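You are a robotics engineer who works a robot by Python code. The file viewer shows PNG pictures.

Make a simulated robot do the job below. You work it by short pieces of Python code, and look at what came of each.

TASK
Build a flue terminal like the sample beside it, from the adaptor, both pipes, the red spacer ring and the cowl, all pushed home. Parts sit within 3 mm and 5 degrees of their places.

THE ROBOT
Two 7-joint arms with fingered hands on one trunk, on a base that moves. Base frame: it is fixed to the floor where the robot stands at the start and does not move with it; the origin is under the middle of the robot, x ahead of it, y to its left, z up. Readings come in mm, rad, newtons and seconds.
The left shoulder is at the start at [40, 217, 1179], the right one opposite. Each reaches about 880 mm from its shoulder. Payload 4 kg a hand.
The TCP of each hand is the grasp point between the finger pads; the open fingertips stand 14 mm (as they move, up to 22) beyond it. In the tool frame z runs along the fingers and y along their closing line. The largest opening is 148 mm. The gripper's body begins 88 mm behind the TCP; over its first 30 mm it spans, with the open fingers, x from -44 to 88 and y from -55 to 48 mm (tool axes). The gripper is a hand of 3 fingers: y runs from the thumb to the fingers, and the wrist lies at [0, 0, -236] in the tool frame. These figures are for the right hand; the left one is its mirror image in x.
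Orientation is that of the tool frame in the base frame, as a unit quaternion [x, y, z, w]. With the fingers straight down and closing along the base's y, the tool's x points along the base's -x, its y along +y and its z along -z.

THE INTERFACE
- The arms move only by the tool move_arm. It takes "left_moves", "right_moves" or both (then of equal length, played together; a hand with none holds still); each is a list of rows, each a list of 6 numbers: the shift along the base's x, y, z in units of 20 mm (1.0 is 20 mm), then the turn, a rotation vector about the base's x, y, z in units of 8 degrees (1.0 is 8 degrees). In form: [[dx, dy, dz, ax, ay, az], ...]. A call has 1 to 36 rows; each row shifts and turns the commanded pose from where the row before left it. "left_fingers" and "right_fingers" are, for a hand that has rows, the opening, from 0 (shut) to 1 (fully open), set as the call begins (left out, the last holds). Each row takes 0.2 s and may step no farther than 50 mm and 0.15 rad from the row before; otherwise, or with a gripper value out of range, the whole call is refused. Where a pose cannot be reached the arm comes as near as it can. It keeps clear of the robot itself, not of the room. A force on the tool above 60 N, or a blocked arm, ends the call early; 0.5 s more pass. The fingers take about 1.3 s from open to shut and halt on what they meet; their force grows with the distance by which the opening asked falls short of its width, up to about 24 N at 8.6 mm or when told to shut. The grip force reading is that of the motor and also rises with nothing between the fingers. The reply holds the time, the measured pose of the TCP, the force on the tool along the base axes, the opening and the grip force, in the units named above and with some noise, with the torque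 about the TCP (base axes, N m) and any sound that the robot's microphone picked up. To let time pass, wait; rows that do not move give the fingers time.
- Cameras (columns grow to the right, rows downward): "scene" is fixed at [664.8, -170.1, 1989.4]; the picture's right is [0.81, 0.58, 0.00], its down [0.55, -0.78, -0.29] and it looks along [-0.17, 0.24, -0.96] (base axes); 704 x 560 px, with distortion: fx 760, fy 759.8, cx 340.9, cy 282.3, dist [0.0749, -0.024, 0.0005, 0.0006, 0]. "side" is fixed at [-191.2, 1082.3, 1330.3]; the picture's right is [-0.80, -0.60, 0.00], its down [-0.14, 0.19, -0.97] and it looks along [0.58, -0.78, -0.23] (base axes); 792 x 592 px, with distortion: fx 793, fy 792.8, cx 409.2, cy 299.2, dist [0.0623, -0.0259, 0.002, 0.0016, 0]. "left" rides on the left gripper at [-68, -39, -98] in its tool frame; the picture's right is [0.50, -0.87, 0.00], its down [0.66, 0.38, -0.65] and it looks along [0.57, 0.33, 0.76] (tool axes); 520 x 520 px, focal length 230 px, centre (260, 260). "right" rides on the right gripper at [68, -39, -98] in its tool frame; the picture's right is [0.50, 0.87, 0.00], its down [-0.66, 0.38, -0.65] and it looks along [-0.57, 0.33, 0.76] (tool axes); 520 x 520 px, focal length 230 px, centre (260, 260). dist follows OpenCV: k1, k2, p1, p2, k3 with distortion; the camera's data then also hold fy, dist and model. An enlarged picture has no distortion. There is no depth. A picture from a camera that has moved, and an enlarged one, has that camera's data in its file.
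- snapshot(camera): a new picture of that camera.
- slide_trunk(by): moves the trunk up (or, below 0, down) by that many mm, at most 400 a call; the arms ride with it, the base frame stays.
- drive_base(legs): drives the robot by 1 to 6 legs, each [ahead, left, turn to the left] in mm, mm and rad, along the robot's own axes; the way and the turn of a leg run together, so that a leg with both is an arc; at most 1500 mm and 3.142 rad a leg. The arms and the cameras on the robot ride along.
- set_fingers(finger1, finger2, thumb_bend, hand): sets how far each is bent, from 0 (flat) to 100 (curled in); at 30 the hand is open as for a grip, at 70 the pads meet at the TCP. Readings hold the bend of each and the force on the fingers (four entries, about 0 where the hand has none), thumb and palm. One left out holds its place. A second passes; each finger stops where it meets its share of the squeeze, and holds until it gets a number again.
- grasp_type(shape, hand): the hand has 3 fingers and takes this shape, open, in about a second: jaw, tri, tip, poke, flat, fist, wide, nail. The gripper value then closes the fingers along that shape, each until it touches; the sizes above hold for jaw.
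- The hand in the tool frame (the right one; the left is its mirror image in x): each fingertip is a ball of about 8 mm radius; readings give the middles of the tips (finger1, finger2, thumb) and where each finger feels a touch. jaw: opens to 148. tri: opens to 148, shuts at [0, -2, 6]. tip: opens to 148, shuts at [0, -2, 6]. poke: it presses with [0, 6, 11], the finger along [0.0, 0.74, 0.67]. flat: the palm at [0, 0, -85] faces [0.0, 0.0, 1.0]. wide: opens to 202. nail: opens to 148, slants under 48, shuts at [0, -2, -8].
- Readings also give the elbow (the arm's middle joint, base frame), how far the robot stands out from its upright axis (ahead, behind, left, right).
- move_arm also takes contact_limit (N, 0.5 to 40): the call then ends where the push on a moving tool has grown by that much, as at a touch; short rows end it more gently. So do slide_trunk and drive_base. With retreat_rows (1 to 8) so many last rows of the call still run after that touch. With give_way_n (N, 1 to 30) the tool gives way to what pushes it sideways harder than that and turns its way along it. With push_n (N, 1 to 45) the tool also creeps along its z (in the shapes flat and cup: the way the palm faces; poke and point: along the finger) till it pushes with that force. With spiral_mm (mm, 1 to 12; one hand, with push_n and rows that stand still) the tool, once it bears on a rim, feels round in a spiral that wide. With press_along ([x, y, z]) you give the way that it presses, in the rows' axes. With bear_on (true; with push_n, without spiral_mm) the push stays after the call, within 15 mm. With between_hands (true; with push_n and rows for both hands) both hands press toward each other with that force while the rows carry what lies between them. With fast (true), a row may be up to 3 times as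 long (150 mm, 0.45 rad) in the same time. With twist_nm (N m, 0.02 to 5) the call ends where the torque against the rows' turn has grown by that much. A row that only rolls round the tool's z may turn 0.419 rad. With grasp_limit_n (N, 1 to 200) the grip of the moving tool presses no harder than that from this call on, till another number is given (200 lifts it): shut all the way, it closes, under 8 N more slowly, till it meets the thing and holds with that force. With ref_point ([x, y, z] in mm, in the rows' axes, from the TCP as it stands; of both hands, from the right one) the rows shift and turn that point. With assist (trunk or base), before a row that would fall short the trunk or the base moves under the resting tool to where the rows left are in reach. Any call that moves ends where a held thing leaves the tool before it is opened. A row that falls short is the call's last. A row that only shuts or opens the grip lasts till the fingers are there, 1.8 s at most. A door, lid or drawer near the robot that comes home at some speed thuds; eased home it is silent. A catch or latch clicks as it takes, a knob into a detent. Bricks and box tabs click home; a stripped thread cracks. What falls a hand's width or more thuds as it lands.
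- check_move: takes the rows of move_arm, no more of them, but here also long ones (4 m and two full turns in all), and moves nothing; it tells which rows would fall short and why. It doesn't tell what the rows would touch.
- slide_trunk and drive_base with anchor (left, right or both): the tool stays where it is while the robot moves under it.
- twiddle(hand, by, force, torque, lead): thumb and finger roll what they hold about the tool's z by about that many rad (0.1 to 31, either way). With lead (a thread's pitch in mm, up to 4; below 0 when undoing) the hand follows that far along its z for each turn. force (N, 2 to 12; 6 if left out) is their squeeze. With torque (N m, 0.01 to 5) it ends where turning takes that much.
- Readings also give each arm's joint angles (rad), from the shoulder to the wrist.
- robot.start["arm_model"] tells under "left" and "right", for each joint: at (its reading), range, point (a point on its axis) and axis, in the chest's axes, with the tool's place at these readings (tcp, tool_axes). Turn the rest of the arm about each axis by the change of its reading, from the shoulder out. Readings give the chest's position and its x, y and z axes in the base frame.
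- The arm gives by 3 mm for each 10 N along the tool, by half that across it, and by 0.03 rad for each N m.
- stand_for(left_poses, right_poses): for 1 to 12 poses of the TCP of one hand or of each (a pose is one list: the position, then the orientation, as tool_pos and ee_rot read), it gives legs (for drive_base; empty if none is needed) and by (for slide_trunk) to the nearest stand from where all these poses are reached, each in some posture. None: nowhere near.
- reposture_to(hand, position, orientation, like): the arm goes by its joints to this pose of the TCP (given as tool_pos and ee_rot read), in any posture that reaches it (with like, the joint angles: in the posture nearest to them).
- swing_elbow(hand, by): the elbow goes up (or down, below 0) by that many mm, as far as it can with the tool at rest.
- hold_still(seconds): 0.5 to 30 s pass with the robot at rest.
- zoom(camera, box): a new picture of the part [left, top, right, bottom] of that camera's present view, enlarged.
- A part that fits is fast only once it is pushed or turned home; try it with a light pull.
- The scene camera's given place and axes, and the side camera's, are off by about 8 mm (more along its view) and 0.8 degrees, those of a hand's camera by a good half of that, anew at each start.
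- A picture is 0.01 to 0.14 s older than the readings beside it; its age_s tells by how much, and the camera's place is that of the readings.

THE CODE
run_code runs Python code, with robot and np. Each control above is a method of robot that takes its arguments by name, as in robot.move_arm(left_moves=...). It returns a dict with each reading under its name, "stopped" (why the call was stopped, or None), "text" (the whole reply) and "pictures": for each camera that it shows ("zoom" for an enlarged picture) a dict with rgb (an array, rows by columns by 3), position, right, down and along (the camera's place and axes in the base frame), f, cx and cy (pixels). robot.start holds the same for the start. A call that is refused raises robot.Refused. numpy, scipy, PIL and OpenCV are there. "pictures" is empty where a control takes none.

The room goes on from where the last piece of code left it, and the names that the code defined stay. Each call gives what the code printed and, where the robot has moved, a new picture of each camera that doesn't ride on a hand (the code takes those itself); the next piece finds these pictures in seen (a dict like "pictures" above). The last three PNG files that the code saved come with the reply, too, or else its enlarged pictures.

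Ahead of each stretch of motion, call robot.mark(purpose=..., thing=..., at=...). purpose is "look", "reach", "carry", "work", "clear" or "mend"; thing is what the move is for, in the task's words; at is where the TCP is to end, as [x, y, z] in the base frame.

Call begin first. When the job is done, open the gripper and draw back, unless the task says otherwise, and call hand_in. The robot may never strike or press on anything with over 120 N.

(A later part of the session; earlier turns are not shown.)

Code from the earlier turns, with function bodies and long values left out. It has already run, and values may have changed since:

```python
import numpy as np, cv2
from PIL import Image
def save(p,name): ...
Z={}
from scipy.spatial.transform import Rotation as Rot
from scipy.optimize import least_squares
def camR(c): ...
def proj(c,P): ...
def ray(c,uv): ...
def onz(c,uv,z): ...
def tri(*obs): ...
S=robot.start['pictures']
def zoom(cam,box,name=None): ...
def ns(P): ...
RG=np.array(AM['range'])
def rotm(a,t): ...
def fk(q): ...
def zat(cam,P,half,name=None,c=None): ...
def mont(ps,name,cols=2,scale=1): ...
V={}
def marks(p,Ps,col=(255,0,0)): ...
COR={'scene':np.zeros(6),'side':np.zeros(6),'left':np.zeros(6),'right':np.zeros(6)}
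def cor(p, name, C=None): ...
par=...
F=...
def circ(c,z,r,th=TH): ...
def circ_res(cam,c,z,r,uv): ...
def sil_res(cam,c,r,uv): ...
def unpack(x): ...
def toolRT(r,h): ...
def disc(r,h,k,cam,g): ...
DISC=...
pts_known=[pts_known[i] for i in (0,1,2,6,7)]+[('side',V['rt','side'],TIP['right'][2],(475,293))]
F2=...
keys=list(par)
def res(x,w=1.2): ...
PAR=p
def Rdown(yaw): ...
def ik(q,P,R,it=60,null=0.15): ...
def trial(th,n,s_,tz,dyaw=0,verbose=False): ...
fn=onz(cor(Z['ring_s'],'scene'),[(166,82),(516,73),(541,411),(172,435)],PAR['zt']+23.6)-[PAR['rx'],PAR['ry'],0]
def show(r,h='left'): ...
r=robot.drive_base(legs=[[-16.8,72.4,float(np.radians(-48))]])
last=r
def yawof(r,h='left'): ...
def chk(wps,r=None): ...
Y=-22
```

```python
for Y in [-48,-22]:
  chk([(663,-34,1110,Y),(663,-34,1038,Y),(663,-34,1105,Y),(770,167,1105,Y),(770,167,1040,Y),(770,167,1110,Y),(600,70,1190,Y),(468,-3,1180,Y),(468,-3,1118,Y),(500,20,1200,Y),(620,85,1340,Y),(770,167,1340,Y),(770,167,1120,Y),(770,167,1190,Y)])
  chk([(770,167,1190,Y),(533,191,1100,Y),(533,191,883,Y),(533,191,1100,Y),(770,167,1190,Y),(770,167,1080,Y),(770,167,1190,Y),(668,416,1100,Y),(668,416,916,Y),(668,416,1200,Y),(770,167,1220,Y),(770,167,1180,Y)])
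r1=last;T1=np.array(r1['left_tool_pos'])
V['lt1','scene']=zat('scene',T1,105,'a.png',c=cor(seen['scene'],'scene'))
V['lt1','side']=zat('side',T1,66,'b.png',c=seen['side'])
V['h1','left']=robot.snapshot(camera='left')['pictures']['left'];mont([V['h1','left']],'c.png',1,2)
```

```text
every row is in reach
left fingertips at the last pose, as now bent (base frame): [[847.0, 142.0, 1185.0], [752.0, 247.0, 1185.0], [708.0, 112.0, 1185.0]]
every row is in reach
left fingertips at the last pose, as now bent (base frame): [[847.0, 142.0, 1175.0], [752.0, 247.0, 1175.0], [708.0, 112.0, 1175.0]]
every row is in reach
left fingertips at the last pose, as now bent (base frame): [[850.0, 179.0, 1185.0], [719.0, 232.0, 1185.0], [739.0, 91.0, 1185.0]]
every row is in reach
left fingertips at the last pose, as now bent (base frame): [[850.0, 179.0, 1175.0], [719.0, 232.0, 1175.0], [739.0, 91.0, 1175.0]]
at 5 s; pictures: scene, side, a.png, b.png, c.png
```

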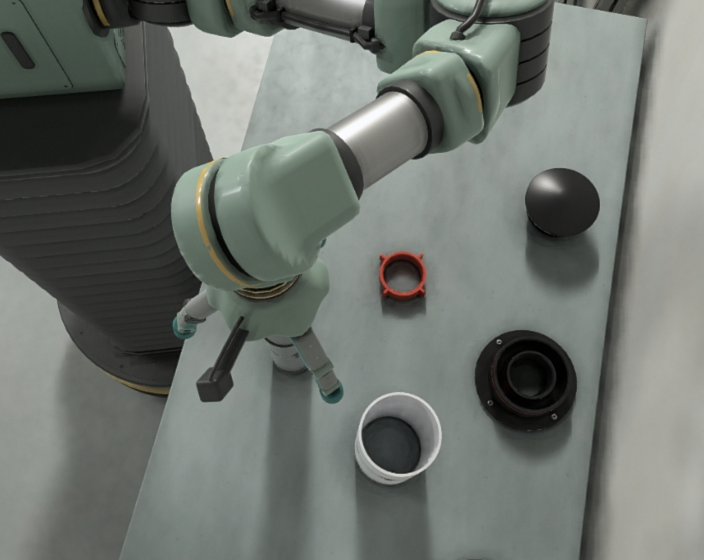

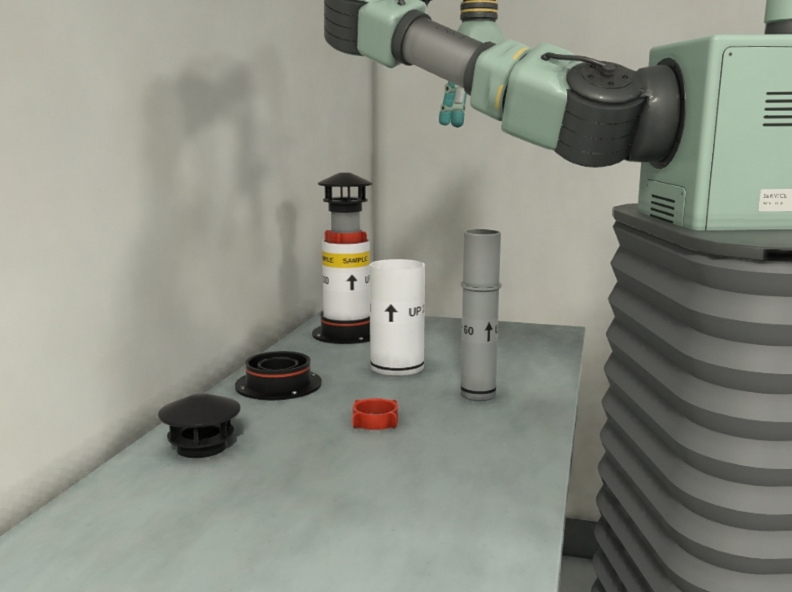

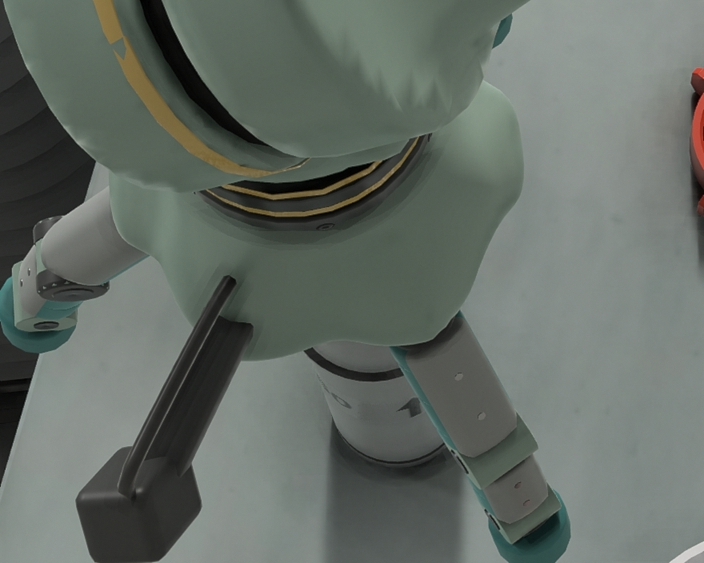

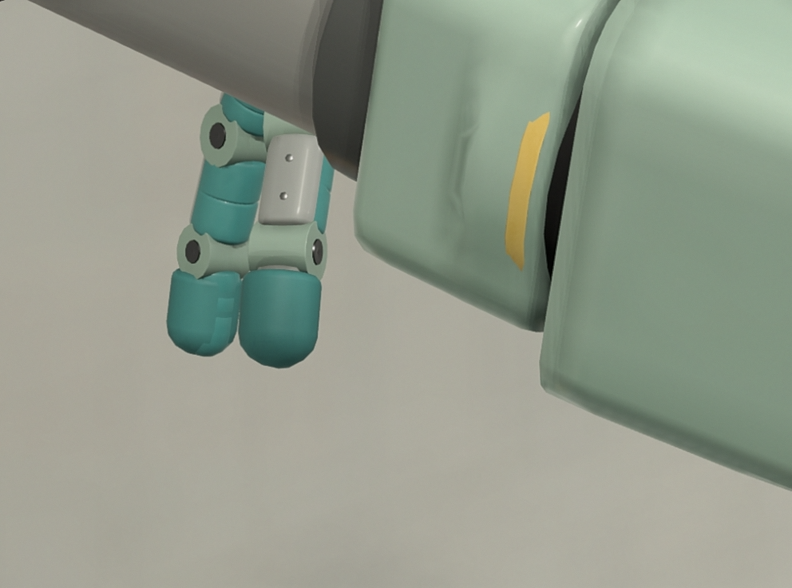

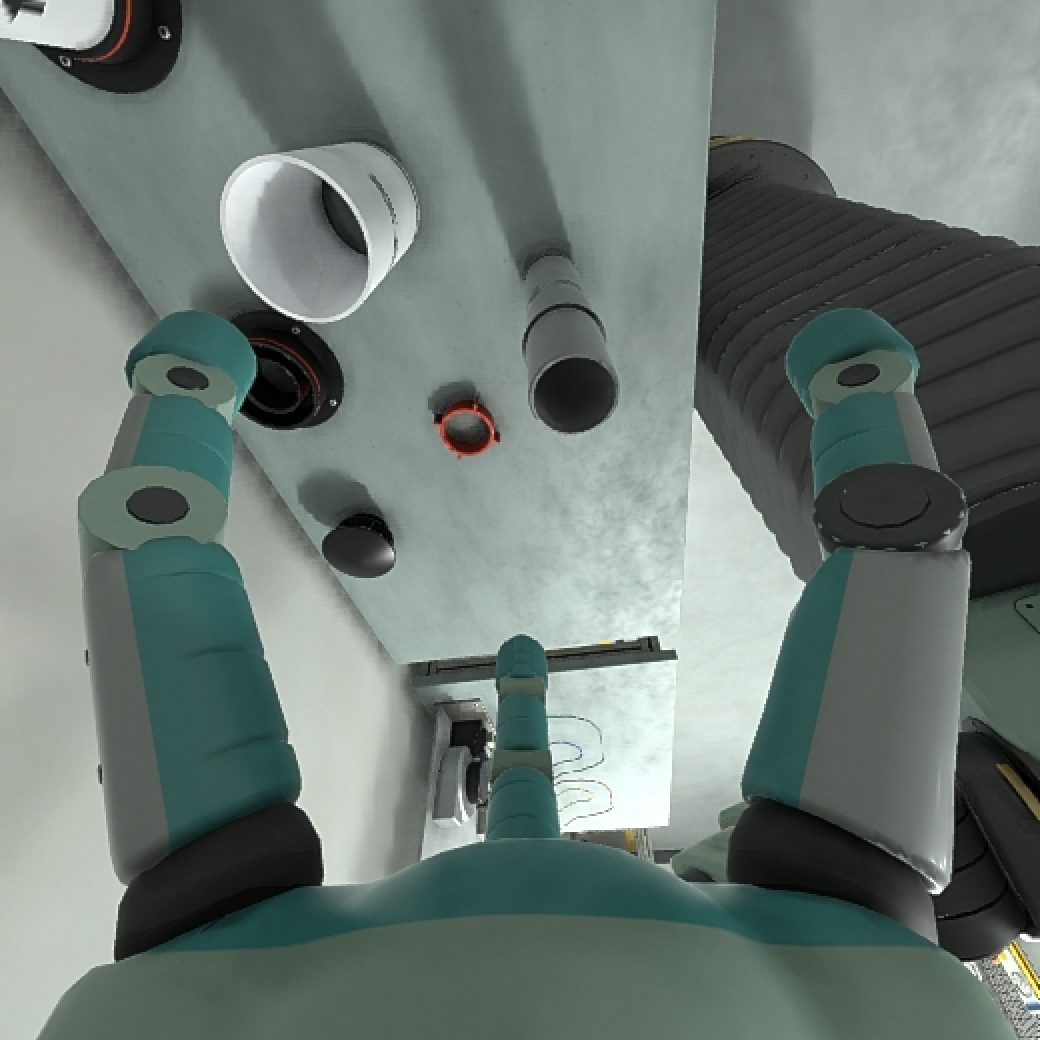

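```python
from scipy.interpolate import PchipInterpolator
def path_rows(p0,wps,step=32,ease=True,n=None,smooth=True):
    P=np.vstack([p0]+[np.array(w,float) for w in wps])
    d=np.r_[0,np.cumsum(np.linalg.norm(np.diff(P,axis=0),axis=1))]
    if smooth and len(P)>2: f=PchipInterpolator(d,P)
    else: f=lambda t:np.stack([np.interp(t,d,P[:,k]) for k in range(3)],1)
    t=np.linspace(0,d[-1],400);Q=f(t);L=np.r_[0,np.cumsum(np.linalg.norm(np.diff(Q,axis=0),axis=1))]
    n=n or max(2,int(np.ceil(L[-1]/step))+(2 if ease else 0))
    w=np.ones(n)
    if ease and n>=5: w[0]=w[-1]=.3;w[1]=w[-2]=.7
    elif ease and n>=3: w[0]=w[-1]=.6
    u=np.r_[0,np.cumsum(w)]/w.sum()
    Q2=f(np.interp(u*L[-1],L,t))
    return Q2,np.diff(u)
LOG=[]
def go(wps,yaw=None,Rt=None,step=32,n=None,fingers=None,dry=False,still=0,ease=True,smooth=True,p0=None,**kw):
    global last
    R0,T0=toolRT(last,'left')
    Q,du=path_rows(T0 if p0 is None else np.array(p0,float),wps,step,ease,n,smooth)
    if yaw is not None: Rt=Rdown(yaw)
    rv=np.zeros(3) if Rt is None else Rot.from_matrix(Rt@R0.T).as_rotvec()
    rows=np.c_[np.diff(Q,axis=0)/20,np.outer(du,np.degrees(rv))/8]
    rows=np.vstack([rows,np.zeros((still,6))])
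    if dry: print(Q);print(robot.check_move(left_moves=rows.tolist())['text']);return Q
    if fingers is not None: kw['left_fingers']=float(fingers)
    last=robot.move_arm(left_moves=rows.tolist(),**kw);LOG.append(last);show(last);return last
print(trial(-48,40,60,150,0,True))
robot.mark(purpose='reach',thing='outer pipe',at=[663,-34,1038])
go([(630,-38,1230),(663.4,-33.9,1095)],yaw=-45)
r2=last;T2=np.array(r2['left_tool_pos'])
V['lt2','scene']=zat('scene',T2+[0,0,-20],100,'a.png',c=cor(S['scene'],'scene'))
V['lt2','side']=zat('side',T2+[0,0,-10],66,'b.png',c=S['side'])
V['h2','left']=robot.snapshot(camera='left')['pictures']['left'];mont([V['h2','left']],'c.png',1,2)
```

```text
('o', 663, -34, 1038) [ 1.56  1.02 -1.74  1.5  -2.07  1.67 -1.6 ] 0.0 elbow [ 565.51  223.28 1322.38]
('ad', 770, 167, 1110) [ 1.75  1.3  -1.78  1.18 -2.12  1.9  -2.31] 0.0 elbow [ 539.83  325.31 1346.69]
('ad', 770, 167, 1040) [ 1.51  1.3  -1.68  1.16 -2.03  1.69 -2.22] 0.0 elbow [ 541.48  321.8  1318.81]
('i+', 468, -3, 1200) [ 1.95  1.1  -1.66  2.24 -1.96  2.05 -1.11] 0.0 elbow [ 552.79  260.96 1400.65]
('i', 468, -3, 1118) [ 1.75  1.12 -1.7   2.3  -2.09  1.87 -1.  ] 0.0 elbow [ 558.57  261.32 1359.11]
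('i++', 520, 30, 1337) [ 2.42  1.08 -1.86  1.89 -1.96  2.41 -1.65] 0.0 elbow [ 522.    290.89 1472.7 ]
('ad++', 770, 167, 1337) [ 2.42  1.   -2.31  0.77 -2.2   2.41 -2.83] 0.0 elbow [ 525.92  265.96 1479.66]
('ad', 770, 167, 1120) [ 1.8   1.3  -1.81  1.18 -2.13  1.92 -2.32] 0.0 elbow [ 539.66  325.02 1351.77]
('r', 533, 191, 883) [ 0.8   1.52 -1.58  2.04 -2.31  1.09 -1.18] 0.0 elbow [ 494.45  403.65 1295.8 ]
('ad', 770, 167, 1190) [ 2.03  1.26 -1.91  1.13 -2.22  2.13 -2.46] 0.0 elbow [ 539.08  318.08 1382.28]
('ad', 770, 167, 1080) [ 1.65  1.3  -1.74  1.18 -2.08  1.81 -2.26] 0.0 elbow [ 540.37  324.94 1334.76]
('c', 668, 416, 916) [ 0.79  1.7  -1.67  1.31 -1.39  0.91 -2.39] 0.0 elbow [ 463.27  442.59 1339.91]
('ad', 770, 167, 1220) [ 2.14  1.23 -1.99  1.09 -2.24  2.2  -2.51] 0.0 elbow [ 538.07  312.34 1399.85]
(np.float64(0.1741672359028752), ('ad++', 6))
stopped None t 8.7
{'tool_pos': [663.7, -33.4, 1095.5], 'ee_rot': [0.384, 0.923, 0.001, -0.003], 'ft_force': [-0.8, -0.3, 0.8], 'moment': [-0.02, 0.0, 0.01], 'finger_gap': 147.6, 'finger_force': 0.0, 'shape': 'jaw', 'bend': [30.0, 30.0, 30.0], 'finger forces': [0.0, 0.1, 0.1, 0.1, 0.0, 0.0], 'fingertips': [[-71.5, 41.4, 6.5], [70.8, 41.5, 6.1], [0.3, -82.3, 6.8]], 'joint angles': [1.663, 1.038, -1.693, 1.536, -2.11, 1.854, -1.616], 'elbow': [565.2, 226.0, 1344.7]}
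chest [17.6, 67.3, 1327.3] [9.9, 72.3, -0.839] [-499.0, 7.0]
  > left joints allow a turn about the tool's z of: [1.396, -5.061]
at 9 s; pictures: scene, side, a.png, b.png, c.png
```

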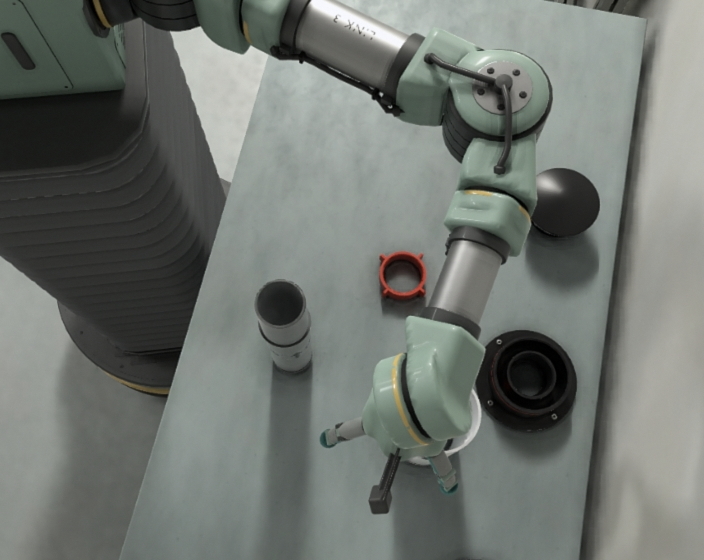

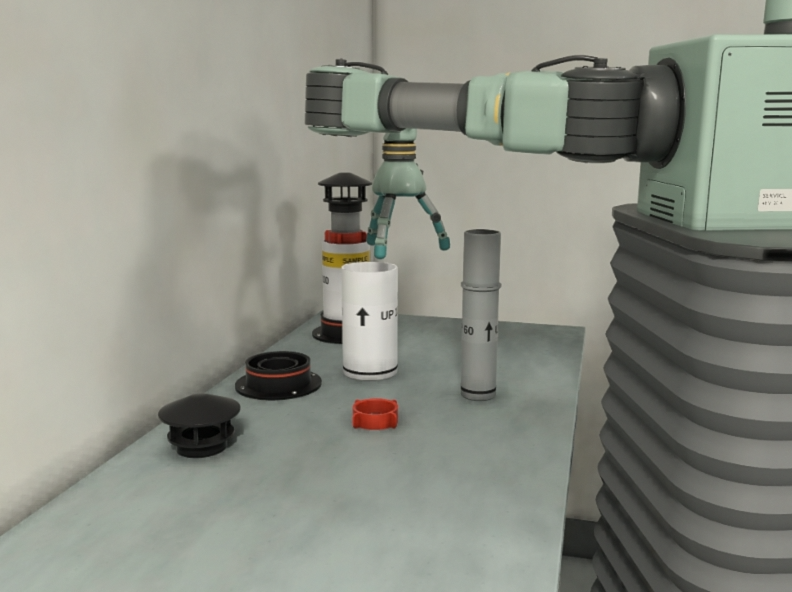

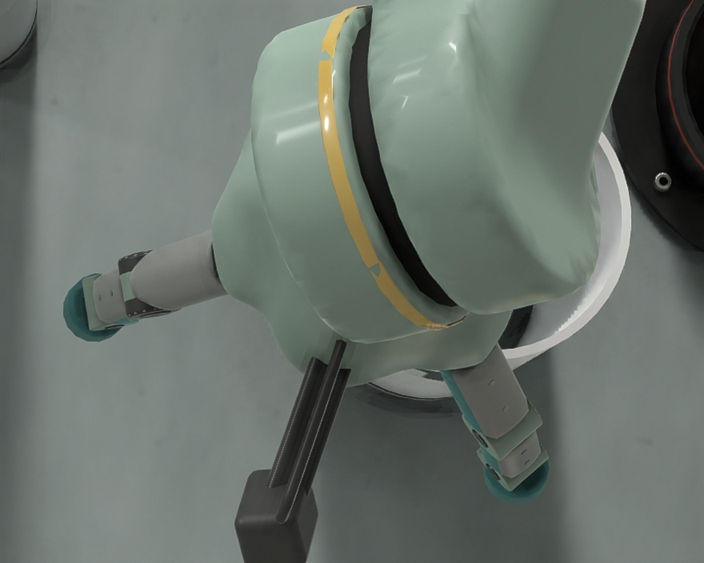

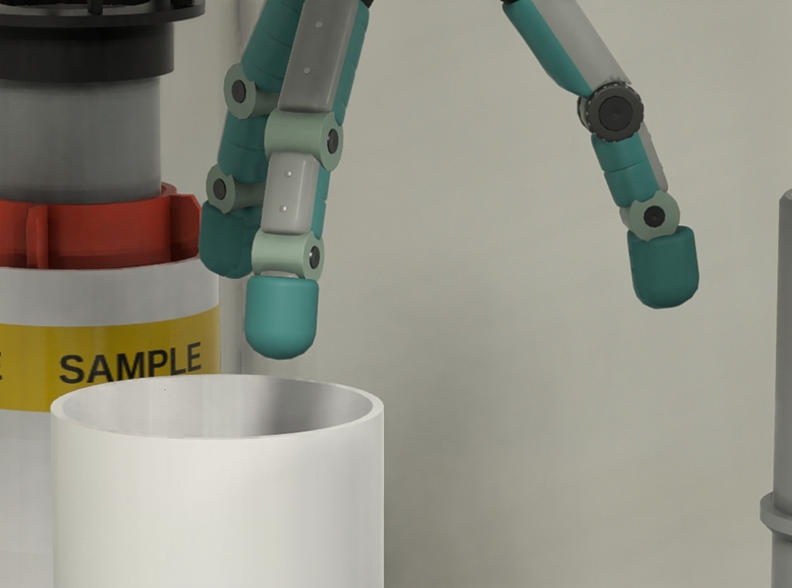

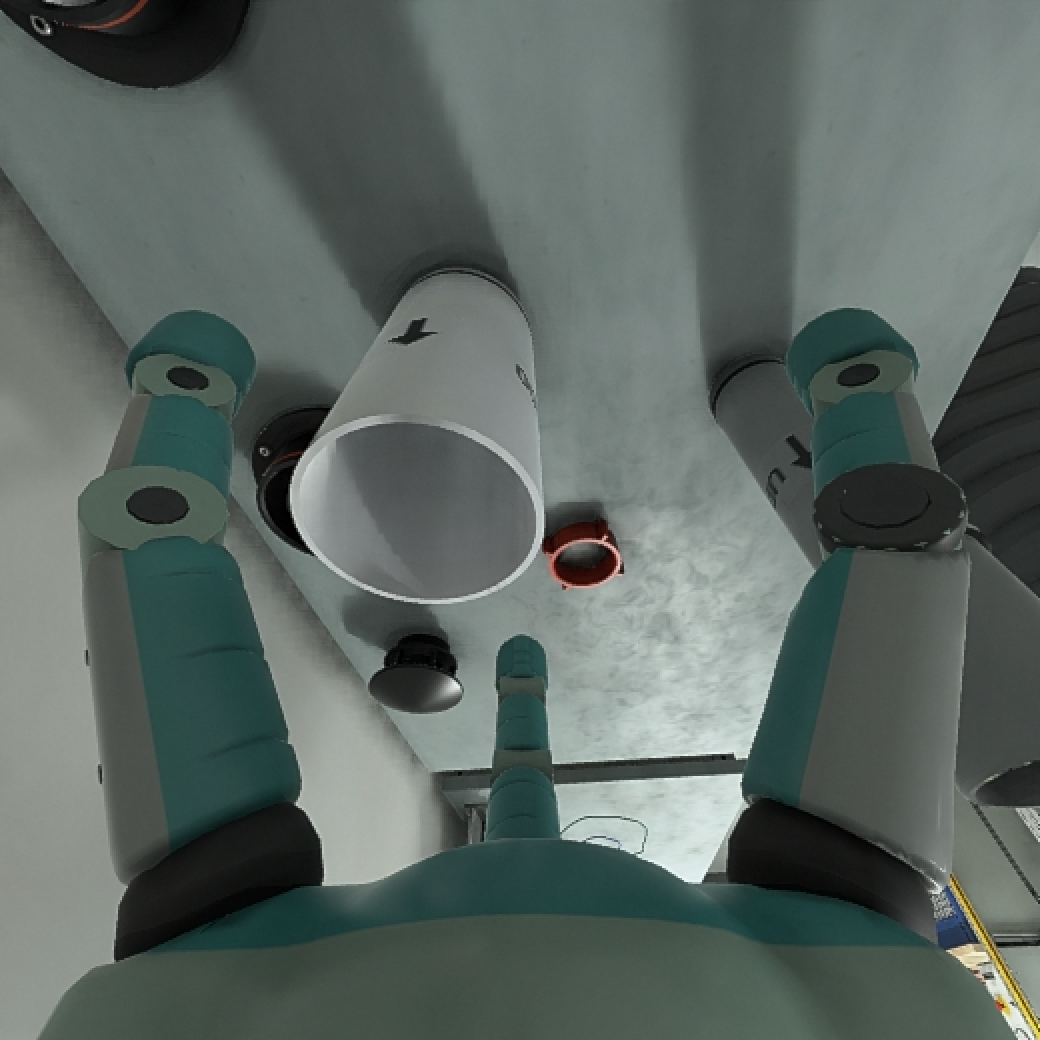

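```python
for c in ['scene','side']:
    a=robot.snapshot(camera=c)['pictures'][c]['rgb'].astype(int);b=S[c]['rgb'].astype(int)
    Image.fromarray(np.clip(np.abs(a-b)*3,0,255).astype(np.uint8)).save(c+'_d.png')
V['obot2','side']=zat('side',(700,0,880),66,c=S['side'])
V['ad2','side']=zat('side',(778,155,880),66,c=S['side'])
V['o2','left']=zoom('left',[130,120,330,320])
mont([V['obot2','side'],V['ad2','side'],V['o2','left']],'a.png')
print(LOG[-1]['text'])
print(np.abs(V['ad2','side']['rgb'].astype(int)-V['ad','side']['rgb']).mean())
```

```text
time: 8.7
left_tool_pos: [663.7, -33.4, 1095.5]
left_ee_rot: [0.384, 0.923, 0.001, -0.003]
left_ft_force: [-0.8, -0.3, 0.8]
left_moment: [-0.02, 0.0, 0.01]
left_finger_gap: 147.6
left_finger_force: 0.0
left_shape: jaw
left_bend: [30.0, 30.0, 30.0]
left_finger forces: [0.0, 0.1, 0.1, 0.1, 0.0, 0.0]
left_fingertips: [[-71.5, 41.4, 6.5], [70.8, 41.5, 6.1], [0.3, -82.3, 6.8]]
left_joint angles: [1.663, 1.038, -1.693, 1.536, -2.11, 1.854, -1.616]
left_elbow: [565.2, 226.0, 1344.7]
right_tool_pos: [-38.1, -487.7, 1356.8]
right_ee_rot: [0.407, 0.914, 0.0, 0.0]
right_ft_force: [-0.4, 0.5, 0.9]
right_moment: [-0.03, -0.01, -0.02]
right_finger_gap: 148.2
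right_finger_force: 0.1
right_shape: jaw
right_bend: [30.0, 30.0, 30.0]
right_finger forces: [0.0, 0.0, 0.0, 0.1, 0.0, 0.0]
right_fingertips: [[71.0, 41.0, 5.1], [-71.5, 41.6, 5.6], [0.1, -82.5, 6.4]]
right_joint angles: [-0.136, 2.325, 0.3, 1.717, -1.421, 1.883, 1.283]
right_elbow: [-273.9, -323.8, 1578.7]
left joints allow a turn about the tool's z of: [1.396, -5.061]
trunk travel left (down, up): [-499.0, 7.0]
robot x, y, heading: [9.9, 72.3, -0.839]
stands out: [610.0, 276.0, 584.0, 554.0]
chest position: [17.6, 67.3, 1327.3]
chest axes: [[0.6696, -0.7427, -0.0036], [0.7427, 0.6696, -0.0001], [0.0025, -0.0026, 1.0]]
6.188567935591745
at 9 s; pictures: scene_d.png, side_d.png, a.png
```

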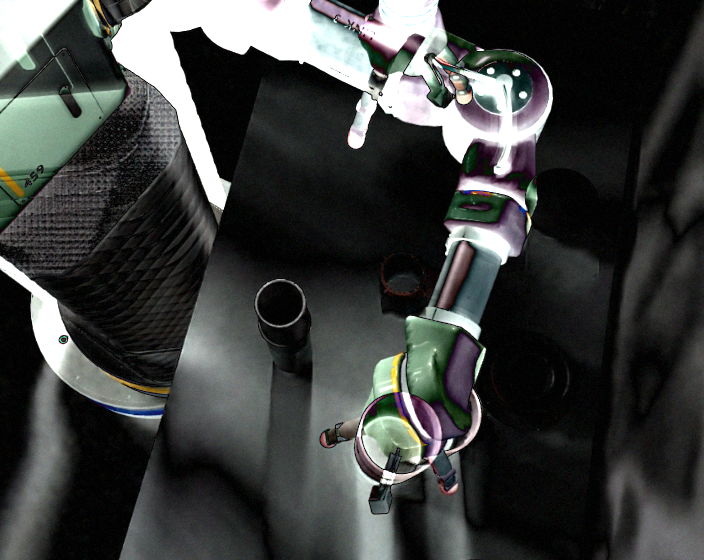

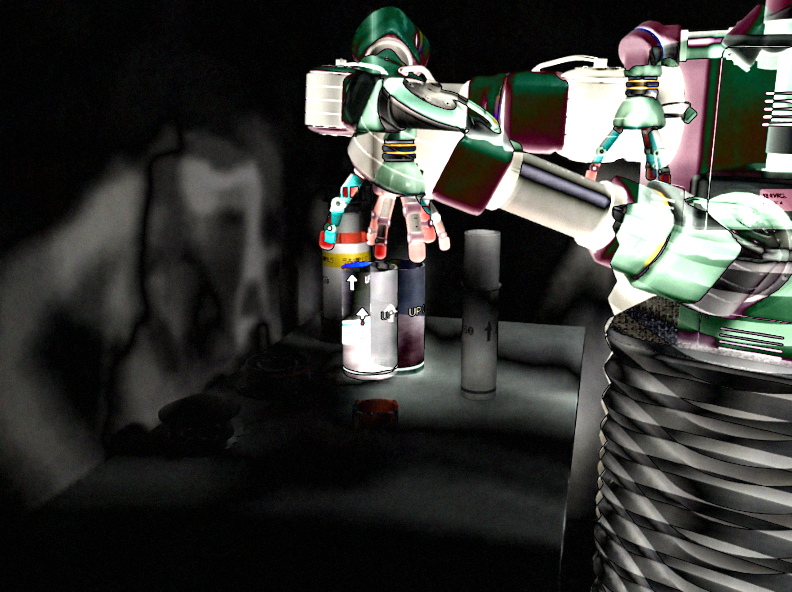

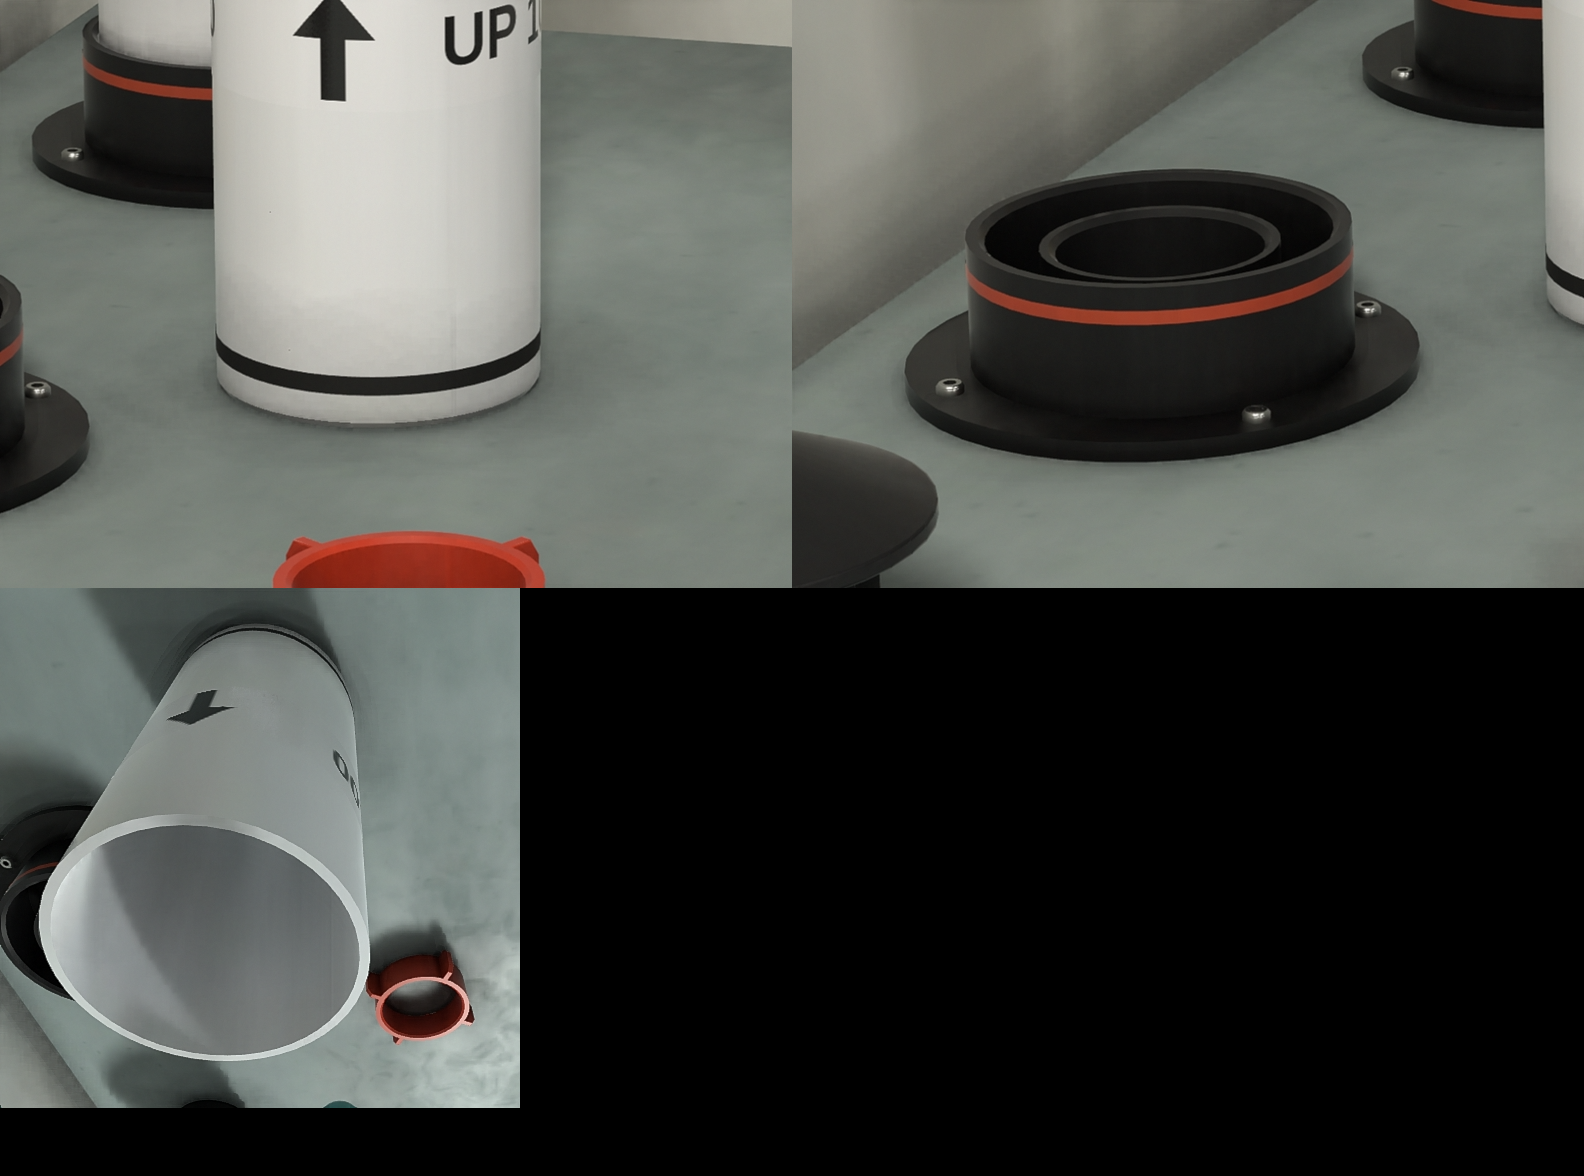

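```python
def tips(r,h='left'):
    R,T=toolRT(r,h);return np.array(r[h+'_fingertips'])@R.T+T
DISC+=[('scene',V['lt1','scene'],r1,'left',2,(46,325)),('side',V['lt1','side'],r1,'left',0,(192,251)),('side',V['lt1','side'],r1,'left',1,(317,251)),
('side',V['lt2','side'],r2,'left',0,(219,188)),('side',V['lt2','side'],r2,'left',1,(314,257)),('side',V['lt2','side'],r2,'left',2,(653,216)),
('left',V['h2','left'],r2,'left',0,(93.3,188.3)),('left',V['h2','left'],r2,'left',2,(428.3,186.8))]
pts_known+=[('scene',V['lt2','scene'],tips(r2)[0],(516,473)),('scene',V['lt2','scene'],tips(r2)[2],(95,309))]
h=lambda L:[(a/2-.25,b/2-.25) for a,b in L]
F3=[(('lt2','side'),'p','oH','oR',[(51,408),(384,406),(217,374),(217,438)]),(('lt2','side'),'p',None,'oR',[(53,580),(383,580)]),
(('obot2','side'),'p',None,'oR',[(212,20),(541,20),(216,320),(540,320)]),(('obot2','side'),'p','oL','oR',[(378,395)]),(('obot2','side'),'p',1.5,'oR',[(378,424)]),
(('lt2','scene'),'p','oH','oR',[(631,222),(602,131)]),
(('o2','left'),'p','oH','oR',[(39,335),(185,226),(370,365),(232,473)]),(('o2','left'),'p','oL','oR',[(255,40)]),(('o2','left'),'r','rH','rR',[(376,420),(470,422),(424,389),(424,453)]),
(('h1','left'),'i','iH','iRi',h([(535,395),(615,395),(575,358),(573,431)])),(('h1','left'),'o','oH','oR',h([(220,215),(275,153),(315,321)])),
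(('h1','left'),'r','rH','rR',h([(440,430),(495,430),(467,456)])),(('h1','left'),'c','hH','hR',h([(322,545),(395,556)])),(('h1','left'),'a',0,'fR',h([(344,385)])),
(('h2','left'),'c','hH','hR',h([(369,686),(464,690)])),(('h2','left'),'i','iL','iR',h([(760,360),(716,395)]))]
par.update(px=710,py=-10)
def fit(FF,verbose=True):
    global PAR,keys
    keys=list(par)
    def unpack(x): return {'scene':x[:6],'side':x[6:12],'left':x[12:18]},dict(zip(keys,x[18:]))
    def res(x,w=1.2):
        C,p=unpack(x);r=[x[:3]/[5,5,10],x[3:6]/.55,x[6:9]/[5,5,10],x[9:12]/.55,x[12:15]/3,x[15:18]/.35]
        for n,pp,P,uv in pts_known: r.append((proj(cor(pp,n,C),P)[0]-uv)/4)
        for n,pp,rd,h,k,uv in DISC: r.append((proj(cor(pp,n,C),disc(rd,h,k,pp,[p['g0'],p['g1'],p['g2']]))[0]-uv)/2)
        for v,o,h,rr,uv in FF:
            cam=cor(V[v],v[1],C);c=np.array([p[o+'x'],p[o+'y']])
            if h is None: r.append(sil_res(cam,c,p[rr],uv)/w)
            else: r.append(circ_res(cam,c,p['zt']+(p[h] if isinstance(h,str) else h),p[rr],uv)/w)
        r.append((x[18:]-np.array(list(par.values())))/100)
        return np.concatenate(r)
    s=least_squares(res,np.r_[COR['scene'],COR['side'],COR['left'],[PAR.get(k,par[k]) for k in keys]],loss='soft_l1')
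    C,p=unpack(s.x);print(C);cov=np.linalg.inv(s.jac.T@s.jac);sd=np.sqrt(np.diag(cov))
    print(' '.join(f'{k}={v:.1f}({e:.1f})' for (k,v),e in zip(p.items(),sd[18:])))
    if verbose: print(s.fun[:-len(keys)])
    COR.update(C);PAR=p
fit(F+F2+F3)
```

```text
{'scene': array([ 1.45, -6.05,  4.25,  0.32,  0.39, -0.45]), 'side': array([  4.67,  -1.8 , -13.37,  -0.07,  -0.09,  -0.31]), 'left': array([-0.92, -1.58, -2.73, -0.34,  0.14, -0.08])}
zt=858.1(0.8) ix=469.4(0.4) iy=-4.6(0.4) ox=666.6(0.5) oy=-34.4(0.5) rx=534.8(0.5) ry=191.6(0.5) ax=773.5(0.6) ay=168.3(0.6) cx=669.7(0.6) cy=418.9(0.7) iR=29.9(0.1) iRi=26.7(0.1) iH=280.0(0.6) bR=33.3(0.2) bH=193.2(0.5) oR=50.0(0.1) oRi=46.8(0.2) oH=197.9(0.4) rR=35.4(0.1) rRi=31.0(100.0) rH=23.8(0.3) aR=55.6(0.2) aH=45.0(0.3) aiR=35.0(0.2) aiH=39.5(0.5) fR=74.9(0.2) fH=5.1(0.3) hR=55.8(0.2) hH=57.5(0.4) hH0=54.3(0.4) dR=45.9(0.3) dH=23.6(0.4) dH0=19.7(0.4) kR=34.9(0.3) oL=10.7(0.3) iL=11.7(0.4) aL=38.1(0.4) g0=-3.6(0.3) g1=20.4(0.6) g2=8.6(0.3) sx=890.3(1.2) sy=-146.5(1.2) s_o=205.1(0.6) s_r=224.5(0.6) s_k=265.2(0.6) s_d=286.9(0.6) s_h=321.3(0.7) px=691.0(0.5) py=16.0(0.5)
[ 0.29 -1.21  0.43  0.59  0.7  -0.81  0.93 -0.36 -1.34 -0.14 -0.17 -0.57 -0.31 -0.53 -0.91 -0.98  0.39 -0.23  1.89  0.09 -1.09 -0.18 -0.1   0.33
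 -1.78 -0.14  0.37 -1.37  0.56 -0.17 -0.51 -0.48  1.98  0.05  0.61 -0.17  0.56 -0.99  1.43 -0.27  0.6  -0.08  1.02 -0.33  2.23  0.05 -0.36  1.52
 -0.12  0.35  1.59 -1.15 -0.39  0.49 -0.51  0.74 -0.82  0.28 -1.24 -0.38 -1.14  0.13 -1.3  -1.15 -0.68  0.25  0.85 -0.79 -0.39  0.11  0.02 -0.36
 -0.43 -0.17 -0.46 -0.37  0.33  0.28 -0.6  -0.44  0.48  0.01 -0.06  0.31  0.3   1.49 -0.14 -0.39 -0.65  0.36 -0.87 -0.87 -0.1   0.62  0.59  0.33
 -0.13  0.26  1.43  1.13  0.05  0.2  -0.59  0.22 -0.52  0.59 -0.11 -0.03  0.1  -0.11  0.29  0.98 -0.01 -0.   -0.24  2.49 -0.37  0.    0.73 -1.38
  0.55  0.66  0.16 -0.17 -0.63  0.27  0.22  0.44  0.15 -0.35  0.42 -0.03  0.27  0.12  0.47 -0.01 -0.86  0.07  1.04 -0.17 -0.52 -1.29 -0.64 -0.76
  0.59 -0.49  0.76  0.34  0.01  0.03 -0.66 -0.35 -1.05 -0.44 -0.09 -0.64  0.03  0.28 -0.03 -0.5   1.62 -0.47 -0.64  0.58  0.79 -0.58 -0.28  0.
  0.19 -0.1   0.   -0.22  0.    0.    0.   -0.12  0.42 -0.38 -0.48 -0.08  0.06 -0.43 -0.66  0.4  -0.58 -0.46  0.59  0.06  0.13  0.22  0.22 -0.47
 -0.17  0.14  0.   -0.71 -0.16 -0.57  0.61  0.46  0.03  0.34 -0.85  0.11 -0.33 -0.94  0.09  0.77 -0.79  0.14  0.74 -0.19 -0.04 -0.12 -0.23  0.09
  0.43  0.37  0.41]
at 9 s; pictures: none, as the robot has not moved
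```

```python
robot.mark(purpose='reach',thing='outer pipe',at=[691,16,1043])
go([(685,5,1089),(691,16,1068),(691,16,1043)],yaw=-45,step=20,fingers=0.92)
r3=last;T3=np.array(r3['left_tool_pos'])
V['lt3','side']=zat('side',T3+[0,0,10],66,'b.png',c=S['side'])
V['h3','left']=robot.snapshot(camera='left')['pictures']['left'];mont([V['h3','left']],'c.png',1,2)
```

```text
stopped None t 10.5
{'tool_pos': [689.1, 15.5, 1043.9], 'ee_rot': [0.383, 0.924, -0.002, 0.001], 'ft_force': [0.7, -0.4, -0.3], 'moment': [0.04, -0.02, 0.0], 'finger_gap': 134.2, 'finger_force': 0.1, 'shape': 'jaw', 'bend': [33.0, 33.0, 34.0], 'finger forces': [0.0, 0.1, 0.1, 0.0, 0.0, 0.0], 'fingertips': [[-65.1, 38.1, 6.0], [65.4, 38.3, 5.3], [0.2, -75.4, 5.8]], 'joint angles': [1.553, 1.134, -1.696, 1.497, -2.089, 1.709, -1.677], 'elbow': [558.3, 266.0, 1321.1]}
chest [17.7, 67.6, 1327.3] [9.9, 72.3, -0.839] [-499.0, 7.0]
  > left joints allow a turn about the tool's z of: [1.396, -5.061]
at 11 s; pictures: scene, side, b.png, c.png
```

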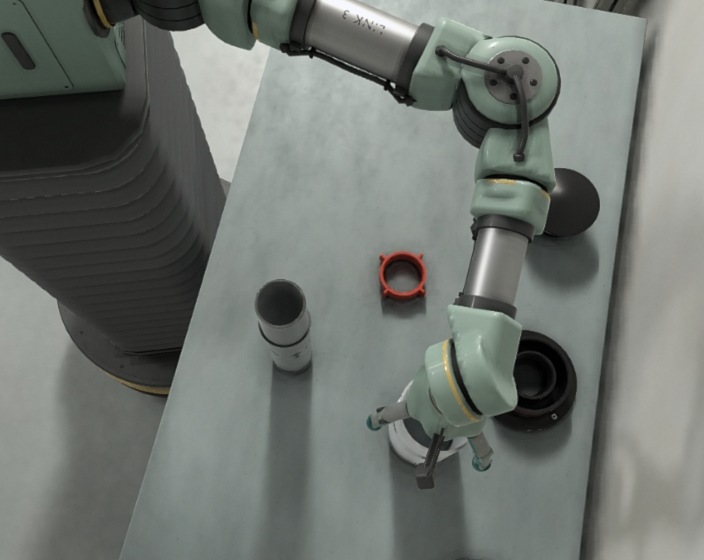

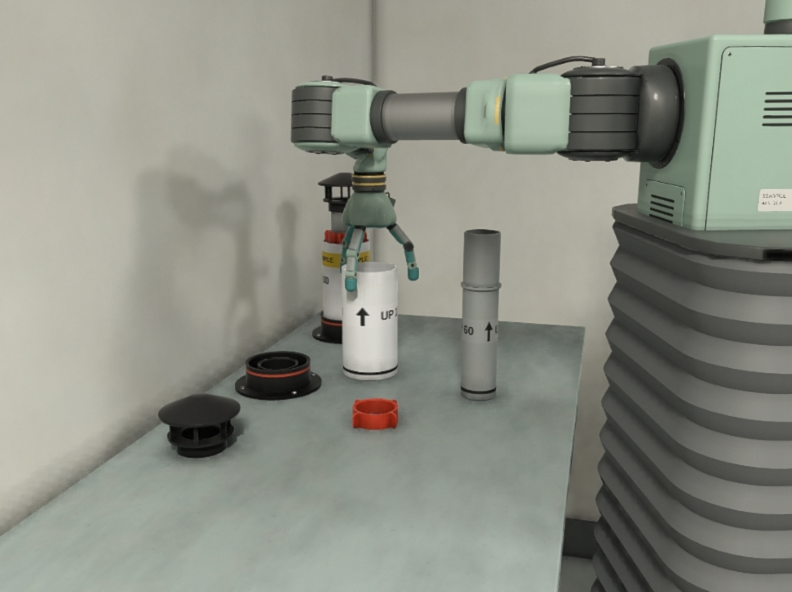

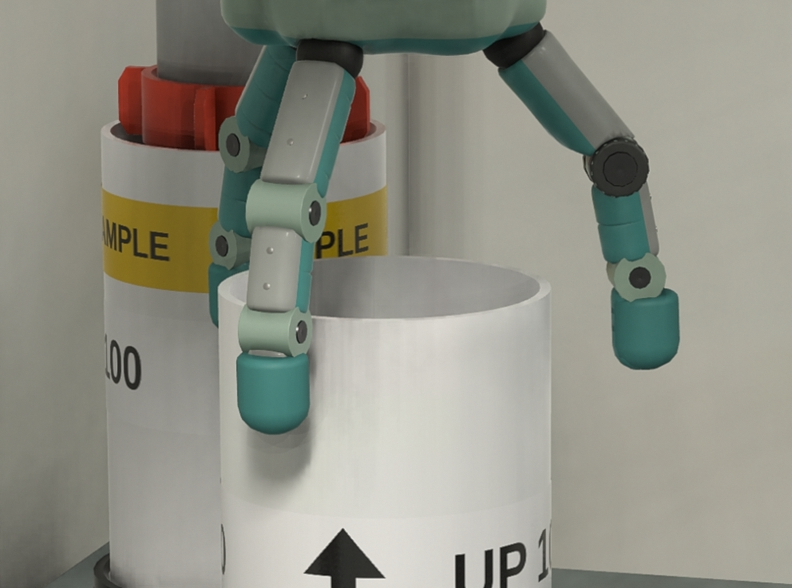

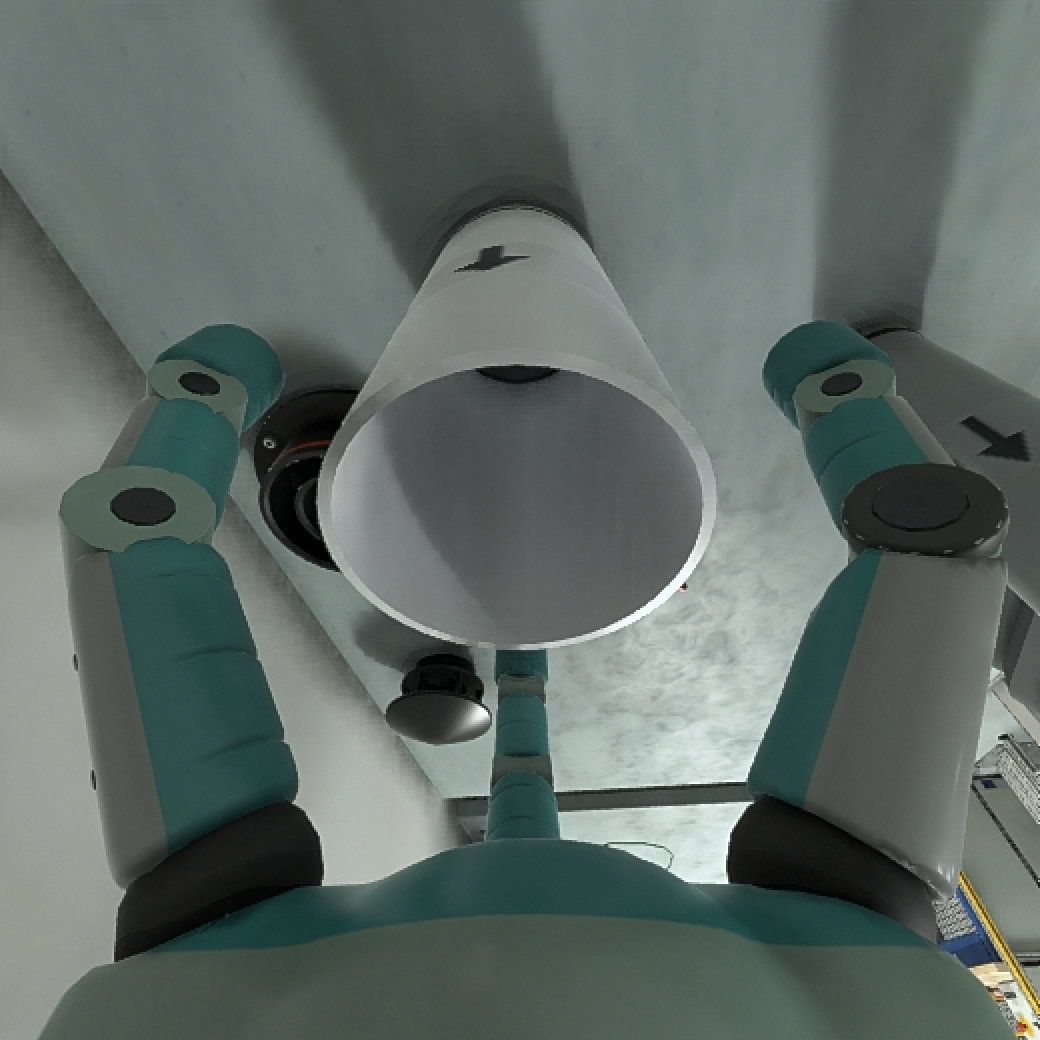

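```python
from scipy.ndimage import map_coordinates, gaussian_filter
def edges(p,P3,k=6,pol=0,sig=.8,minG=2,ch=None,out=None):
    """snap the projected polyline to edges along its normals; pol>0: brighter outward"""
    g=p['rgb'].astype(float);g=g.mean(2) if ch is None else g@np.array(ch,float);g=gaussian_filter(g,sig)
    uv=proj(p,P3);t=np.gradient(uv,axis=0);nr=np.c_[t[:,1],-t[:,0]];nr/=np.linalg.norm(nr,axis=1,keepdims=True)
    if out is not None: nr*=np.sign(((uv-proj(p,out))*nr).sum(1))[:,None]
    s=np.arange(-k,k+.01,.25);E=[]
    for a,n in zip(uv,nr):
        q=a+s[:,None]*n
        if q.min()<1 or q[:,0].max()>g.shape[1]-2 or q[:,1].max()>g.shape[0]-2: continue
        pr=map_coordinates(g,[q[:,1],q[:,0]],order=3,prefilter=False);d=np.gradient(pr)*4
        d=np.abs(d) if pol==0 else d*pol;i=d.argmax()
        if d[i]>minG and 0<i<len(s)-1: E.append(q[i])
    return np.array(E)
def overlay(p,curves,pts=(),scale=1):
    im=cv2.resize(p['rgb'],None,fx=scale,fy=scale,interpolation=cv2.INTER_CUBIC)
    for P3 in curves:
        for u,v in (proj(p,P3)+.5)*scale-.5: 
            if 0<=u<im.shape[1] and 0<=v<im.shape[0]: cv2.circle(im,(int(round(u)),int(round(v))),1,(255,255,0),-1)
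    for E in pts:
        for u,v in (np.array(E)+.5)*scale-.5: cv2.circle(im,(int(round(u)),int(round(v))),1,(255,0,0),-1)
    return im
def fitcirc(p,c,z,r,th=np.radians(np.arange(0,360,6)),k=6,freez=True,**kw):
    x=np.r_[c,z]
    for kk in (k,max(2,k/2)):
        E=edges(p,circ(x[:2],x[2],r,th),kk,out=x,**kw)
        s=least_squares(lambda x:np.r_[circ_res(p,x[:2],x[2],r,E),(x[2]-z)*(0.001 if freez else 100)],x,loss='cauchy',f_scale=.5);x=s.x
    return x,np.median(np.abs(s.fun)),E
hz=cor(zoom('left',[140,140,380,380]),'left')
x,e,E=fitcirc(hz,(691,16),1056,46.8,k=7);print(x,e,x-T3)
Image.fromarray(overlay(hz,[],[E],1)).save('a.png')
r=robot.move_arm(left_moves=[[0,0,0,0,0,0]],left_fingers=0.0);last=r;show(r);print(r['text'])
r4=last;T4=np.array(r4['left_tool_pos'])
hz=cor(zoom('left',[140,140,380,380]),'left');x,e,E=fitcirc(hz,x[:2],x[2],46.8,k=7);print(x,e,x-T4)
V['lt4','side']=zat('side',T3+[0,0,10],66,'b.png',c=S['side'])
V['h4','left']=robot.snapshot(camera='left')['pictures']['left'];mont([V['h4','left']],'c.png',1,2)
```

```text
[ 690.71   17.28 1056.48] 0.16062384334874447 [ 1.61  1.78 12.58]
stopped None t 13.5
{'tool_pos': [688.9, 15.7, 1043.5], 'ee_rot': [0.383, 0.924, -0.002, 0.001], 'ft_force': [-1.1, 0.2, -0.2], 'mean force': [-0.07, 0.13, -0.05], 'moment': [0.0, 0.01, -0.02], 'finger_gap': 92.0, 'finger_force': 24.3, 'shape': 'jaw', 'bend': [44.0, 46.0, 45.0], 'finger forces': [21.8, 22.2, 0.1, 0.1, 21.6, 0.0], 'fingertips': [[-47.8, 28.2, 6.0], [45.9, 25.8, 5.8], [0.0, -54.1, 5.6]], 'touch': [[-44.3, 25.6, 5.9], [41.6, 23.7, 6.0], [-0.7, -48.6, 6.3]], 'joint angles': [1.552, 1.134, -1.695, 1.499, -2.089, 1.709, -1.677], 'elbow': [558.3, 266.0, 1321.1]}
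chest [17.6, 67.6, 1327.3] [9.9, 72.4, -0.839] [-499.0, 7.0]
  > left joints allow a turn about the tool's z of: [1.396, -5.061]
time: 13.5
left_tool_pos: [688.9, 15.7, 1043.5]
left_ee_rot: [0.383, 0.924, -0.002, 0.001]
left_ft_force: [-1.1, 0.2, -0.2]
left_mean force: [-0.07, 0.13, -0.05]
left_moment: [0.0, 0.01, -0.02]
left_finger_gap: 92.0
left_finger_force: 24.3
left_shape: jaw
left_bend: [44.0, 46.0, 45.0]
left_finger forces: [21.8, 22.2, 0.1, 0.1, 21.6, 0.0]
left_fingertips: [[-47.8, 28.2, 6.0], [45.9, 25.8, 5.8], [0.0, -54.1, 5.6]]
left_touch: [[-44.3, 25.6, 5.9], [41.6, 23.7, 6.0], [-0.7, -48.6, 6.3]]
left_joint angles: [1.552, 1.134, -1.695, 1.499, -2.089, 1.709, -1.677]
left_elbow: [558.3, 266.0, 1321.1]
right_tool_pos: [-37.9, -487.6, 1356.9]
right_ee_rot: [0.407, 0.914, 0.0, 0.0]
right_ft_force: [0.7, 0.2, -0.5]
right_mean force: [0.11, 0.08, -0.16]
right_moment: [0.0, 0.01, 0.0]
right_finger_gap: 148.2
right_finger_force: 0.1
right_shape: jaw
right_bend: [30.0, 30.0, 30.0]
right_finger forces: [0.1, 0.0, 0.1, 0.0, 0.1, 0.1]
right_fingertips: [[71.0, 41.0, 5.1], [-71.5, 41.6, 5.6], [0.1, -82.5, 6.4]]
right_joint angles: [-0.138, 2.325, 0.3, 1.717, -1.421, 1.883, 1.283]
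right_elbow: [-273.9, -323.8, 1578.7]
left joints allow a turn about the tool's z of: [1.396, -5.061]
trunk travel left (down, up): [-499.0, 7.0]
robot x, y, heading: [9.9, 72.4, -0.839]
stands out: [590.0, 276.0, 600.0, 554.0]
chest position: [17.6, 67.6, 1327.3]
chest axes: [[0.6696, -0.7427, -0.0035], [0.7427, 0.6696, -0.0003], [0.0025, -0.0024, 1.0]]
[ 690.78   17.03 1056.6 ] 0.053330259371681 [ 1.88  1.33 13.1 ]
at 14 s; pictures: scene, side, a.png, b.png, c.png
```

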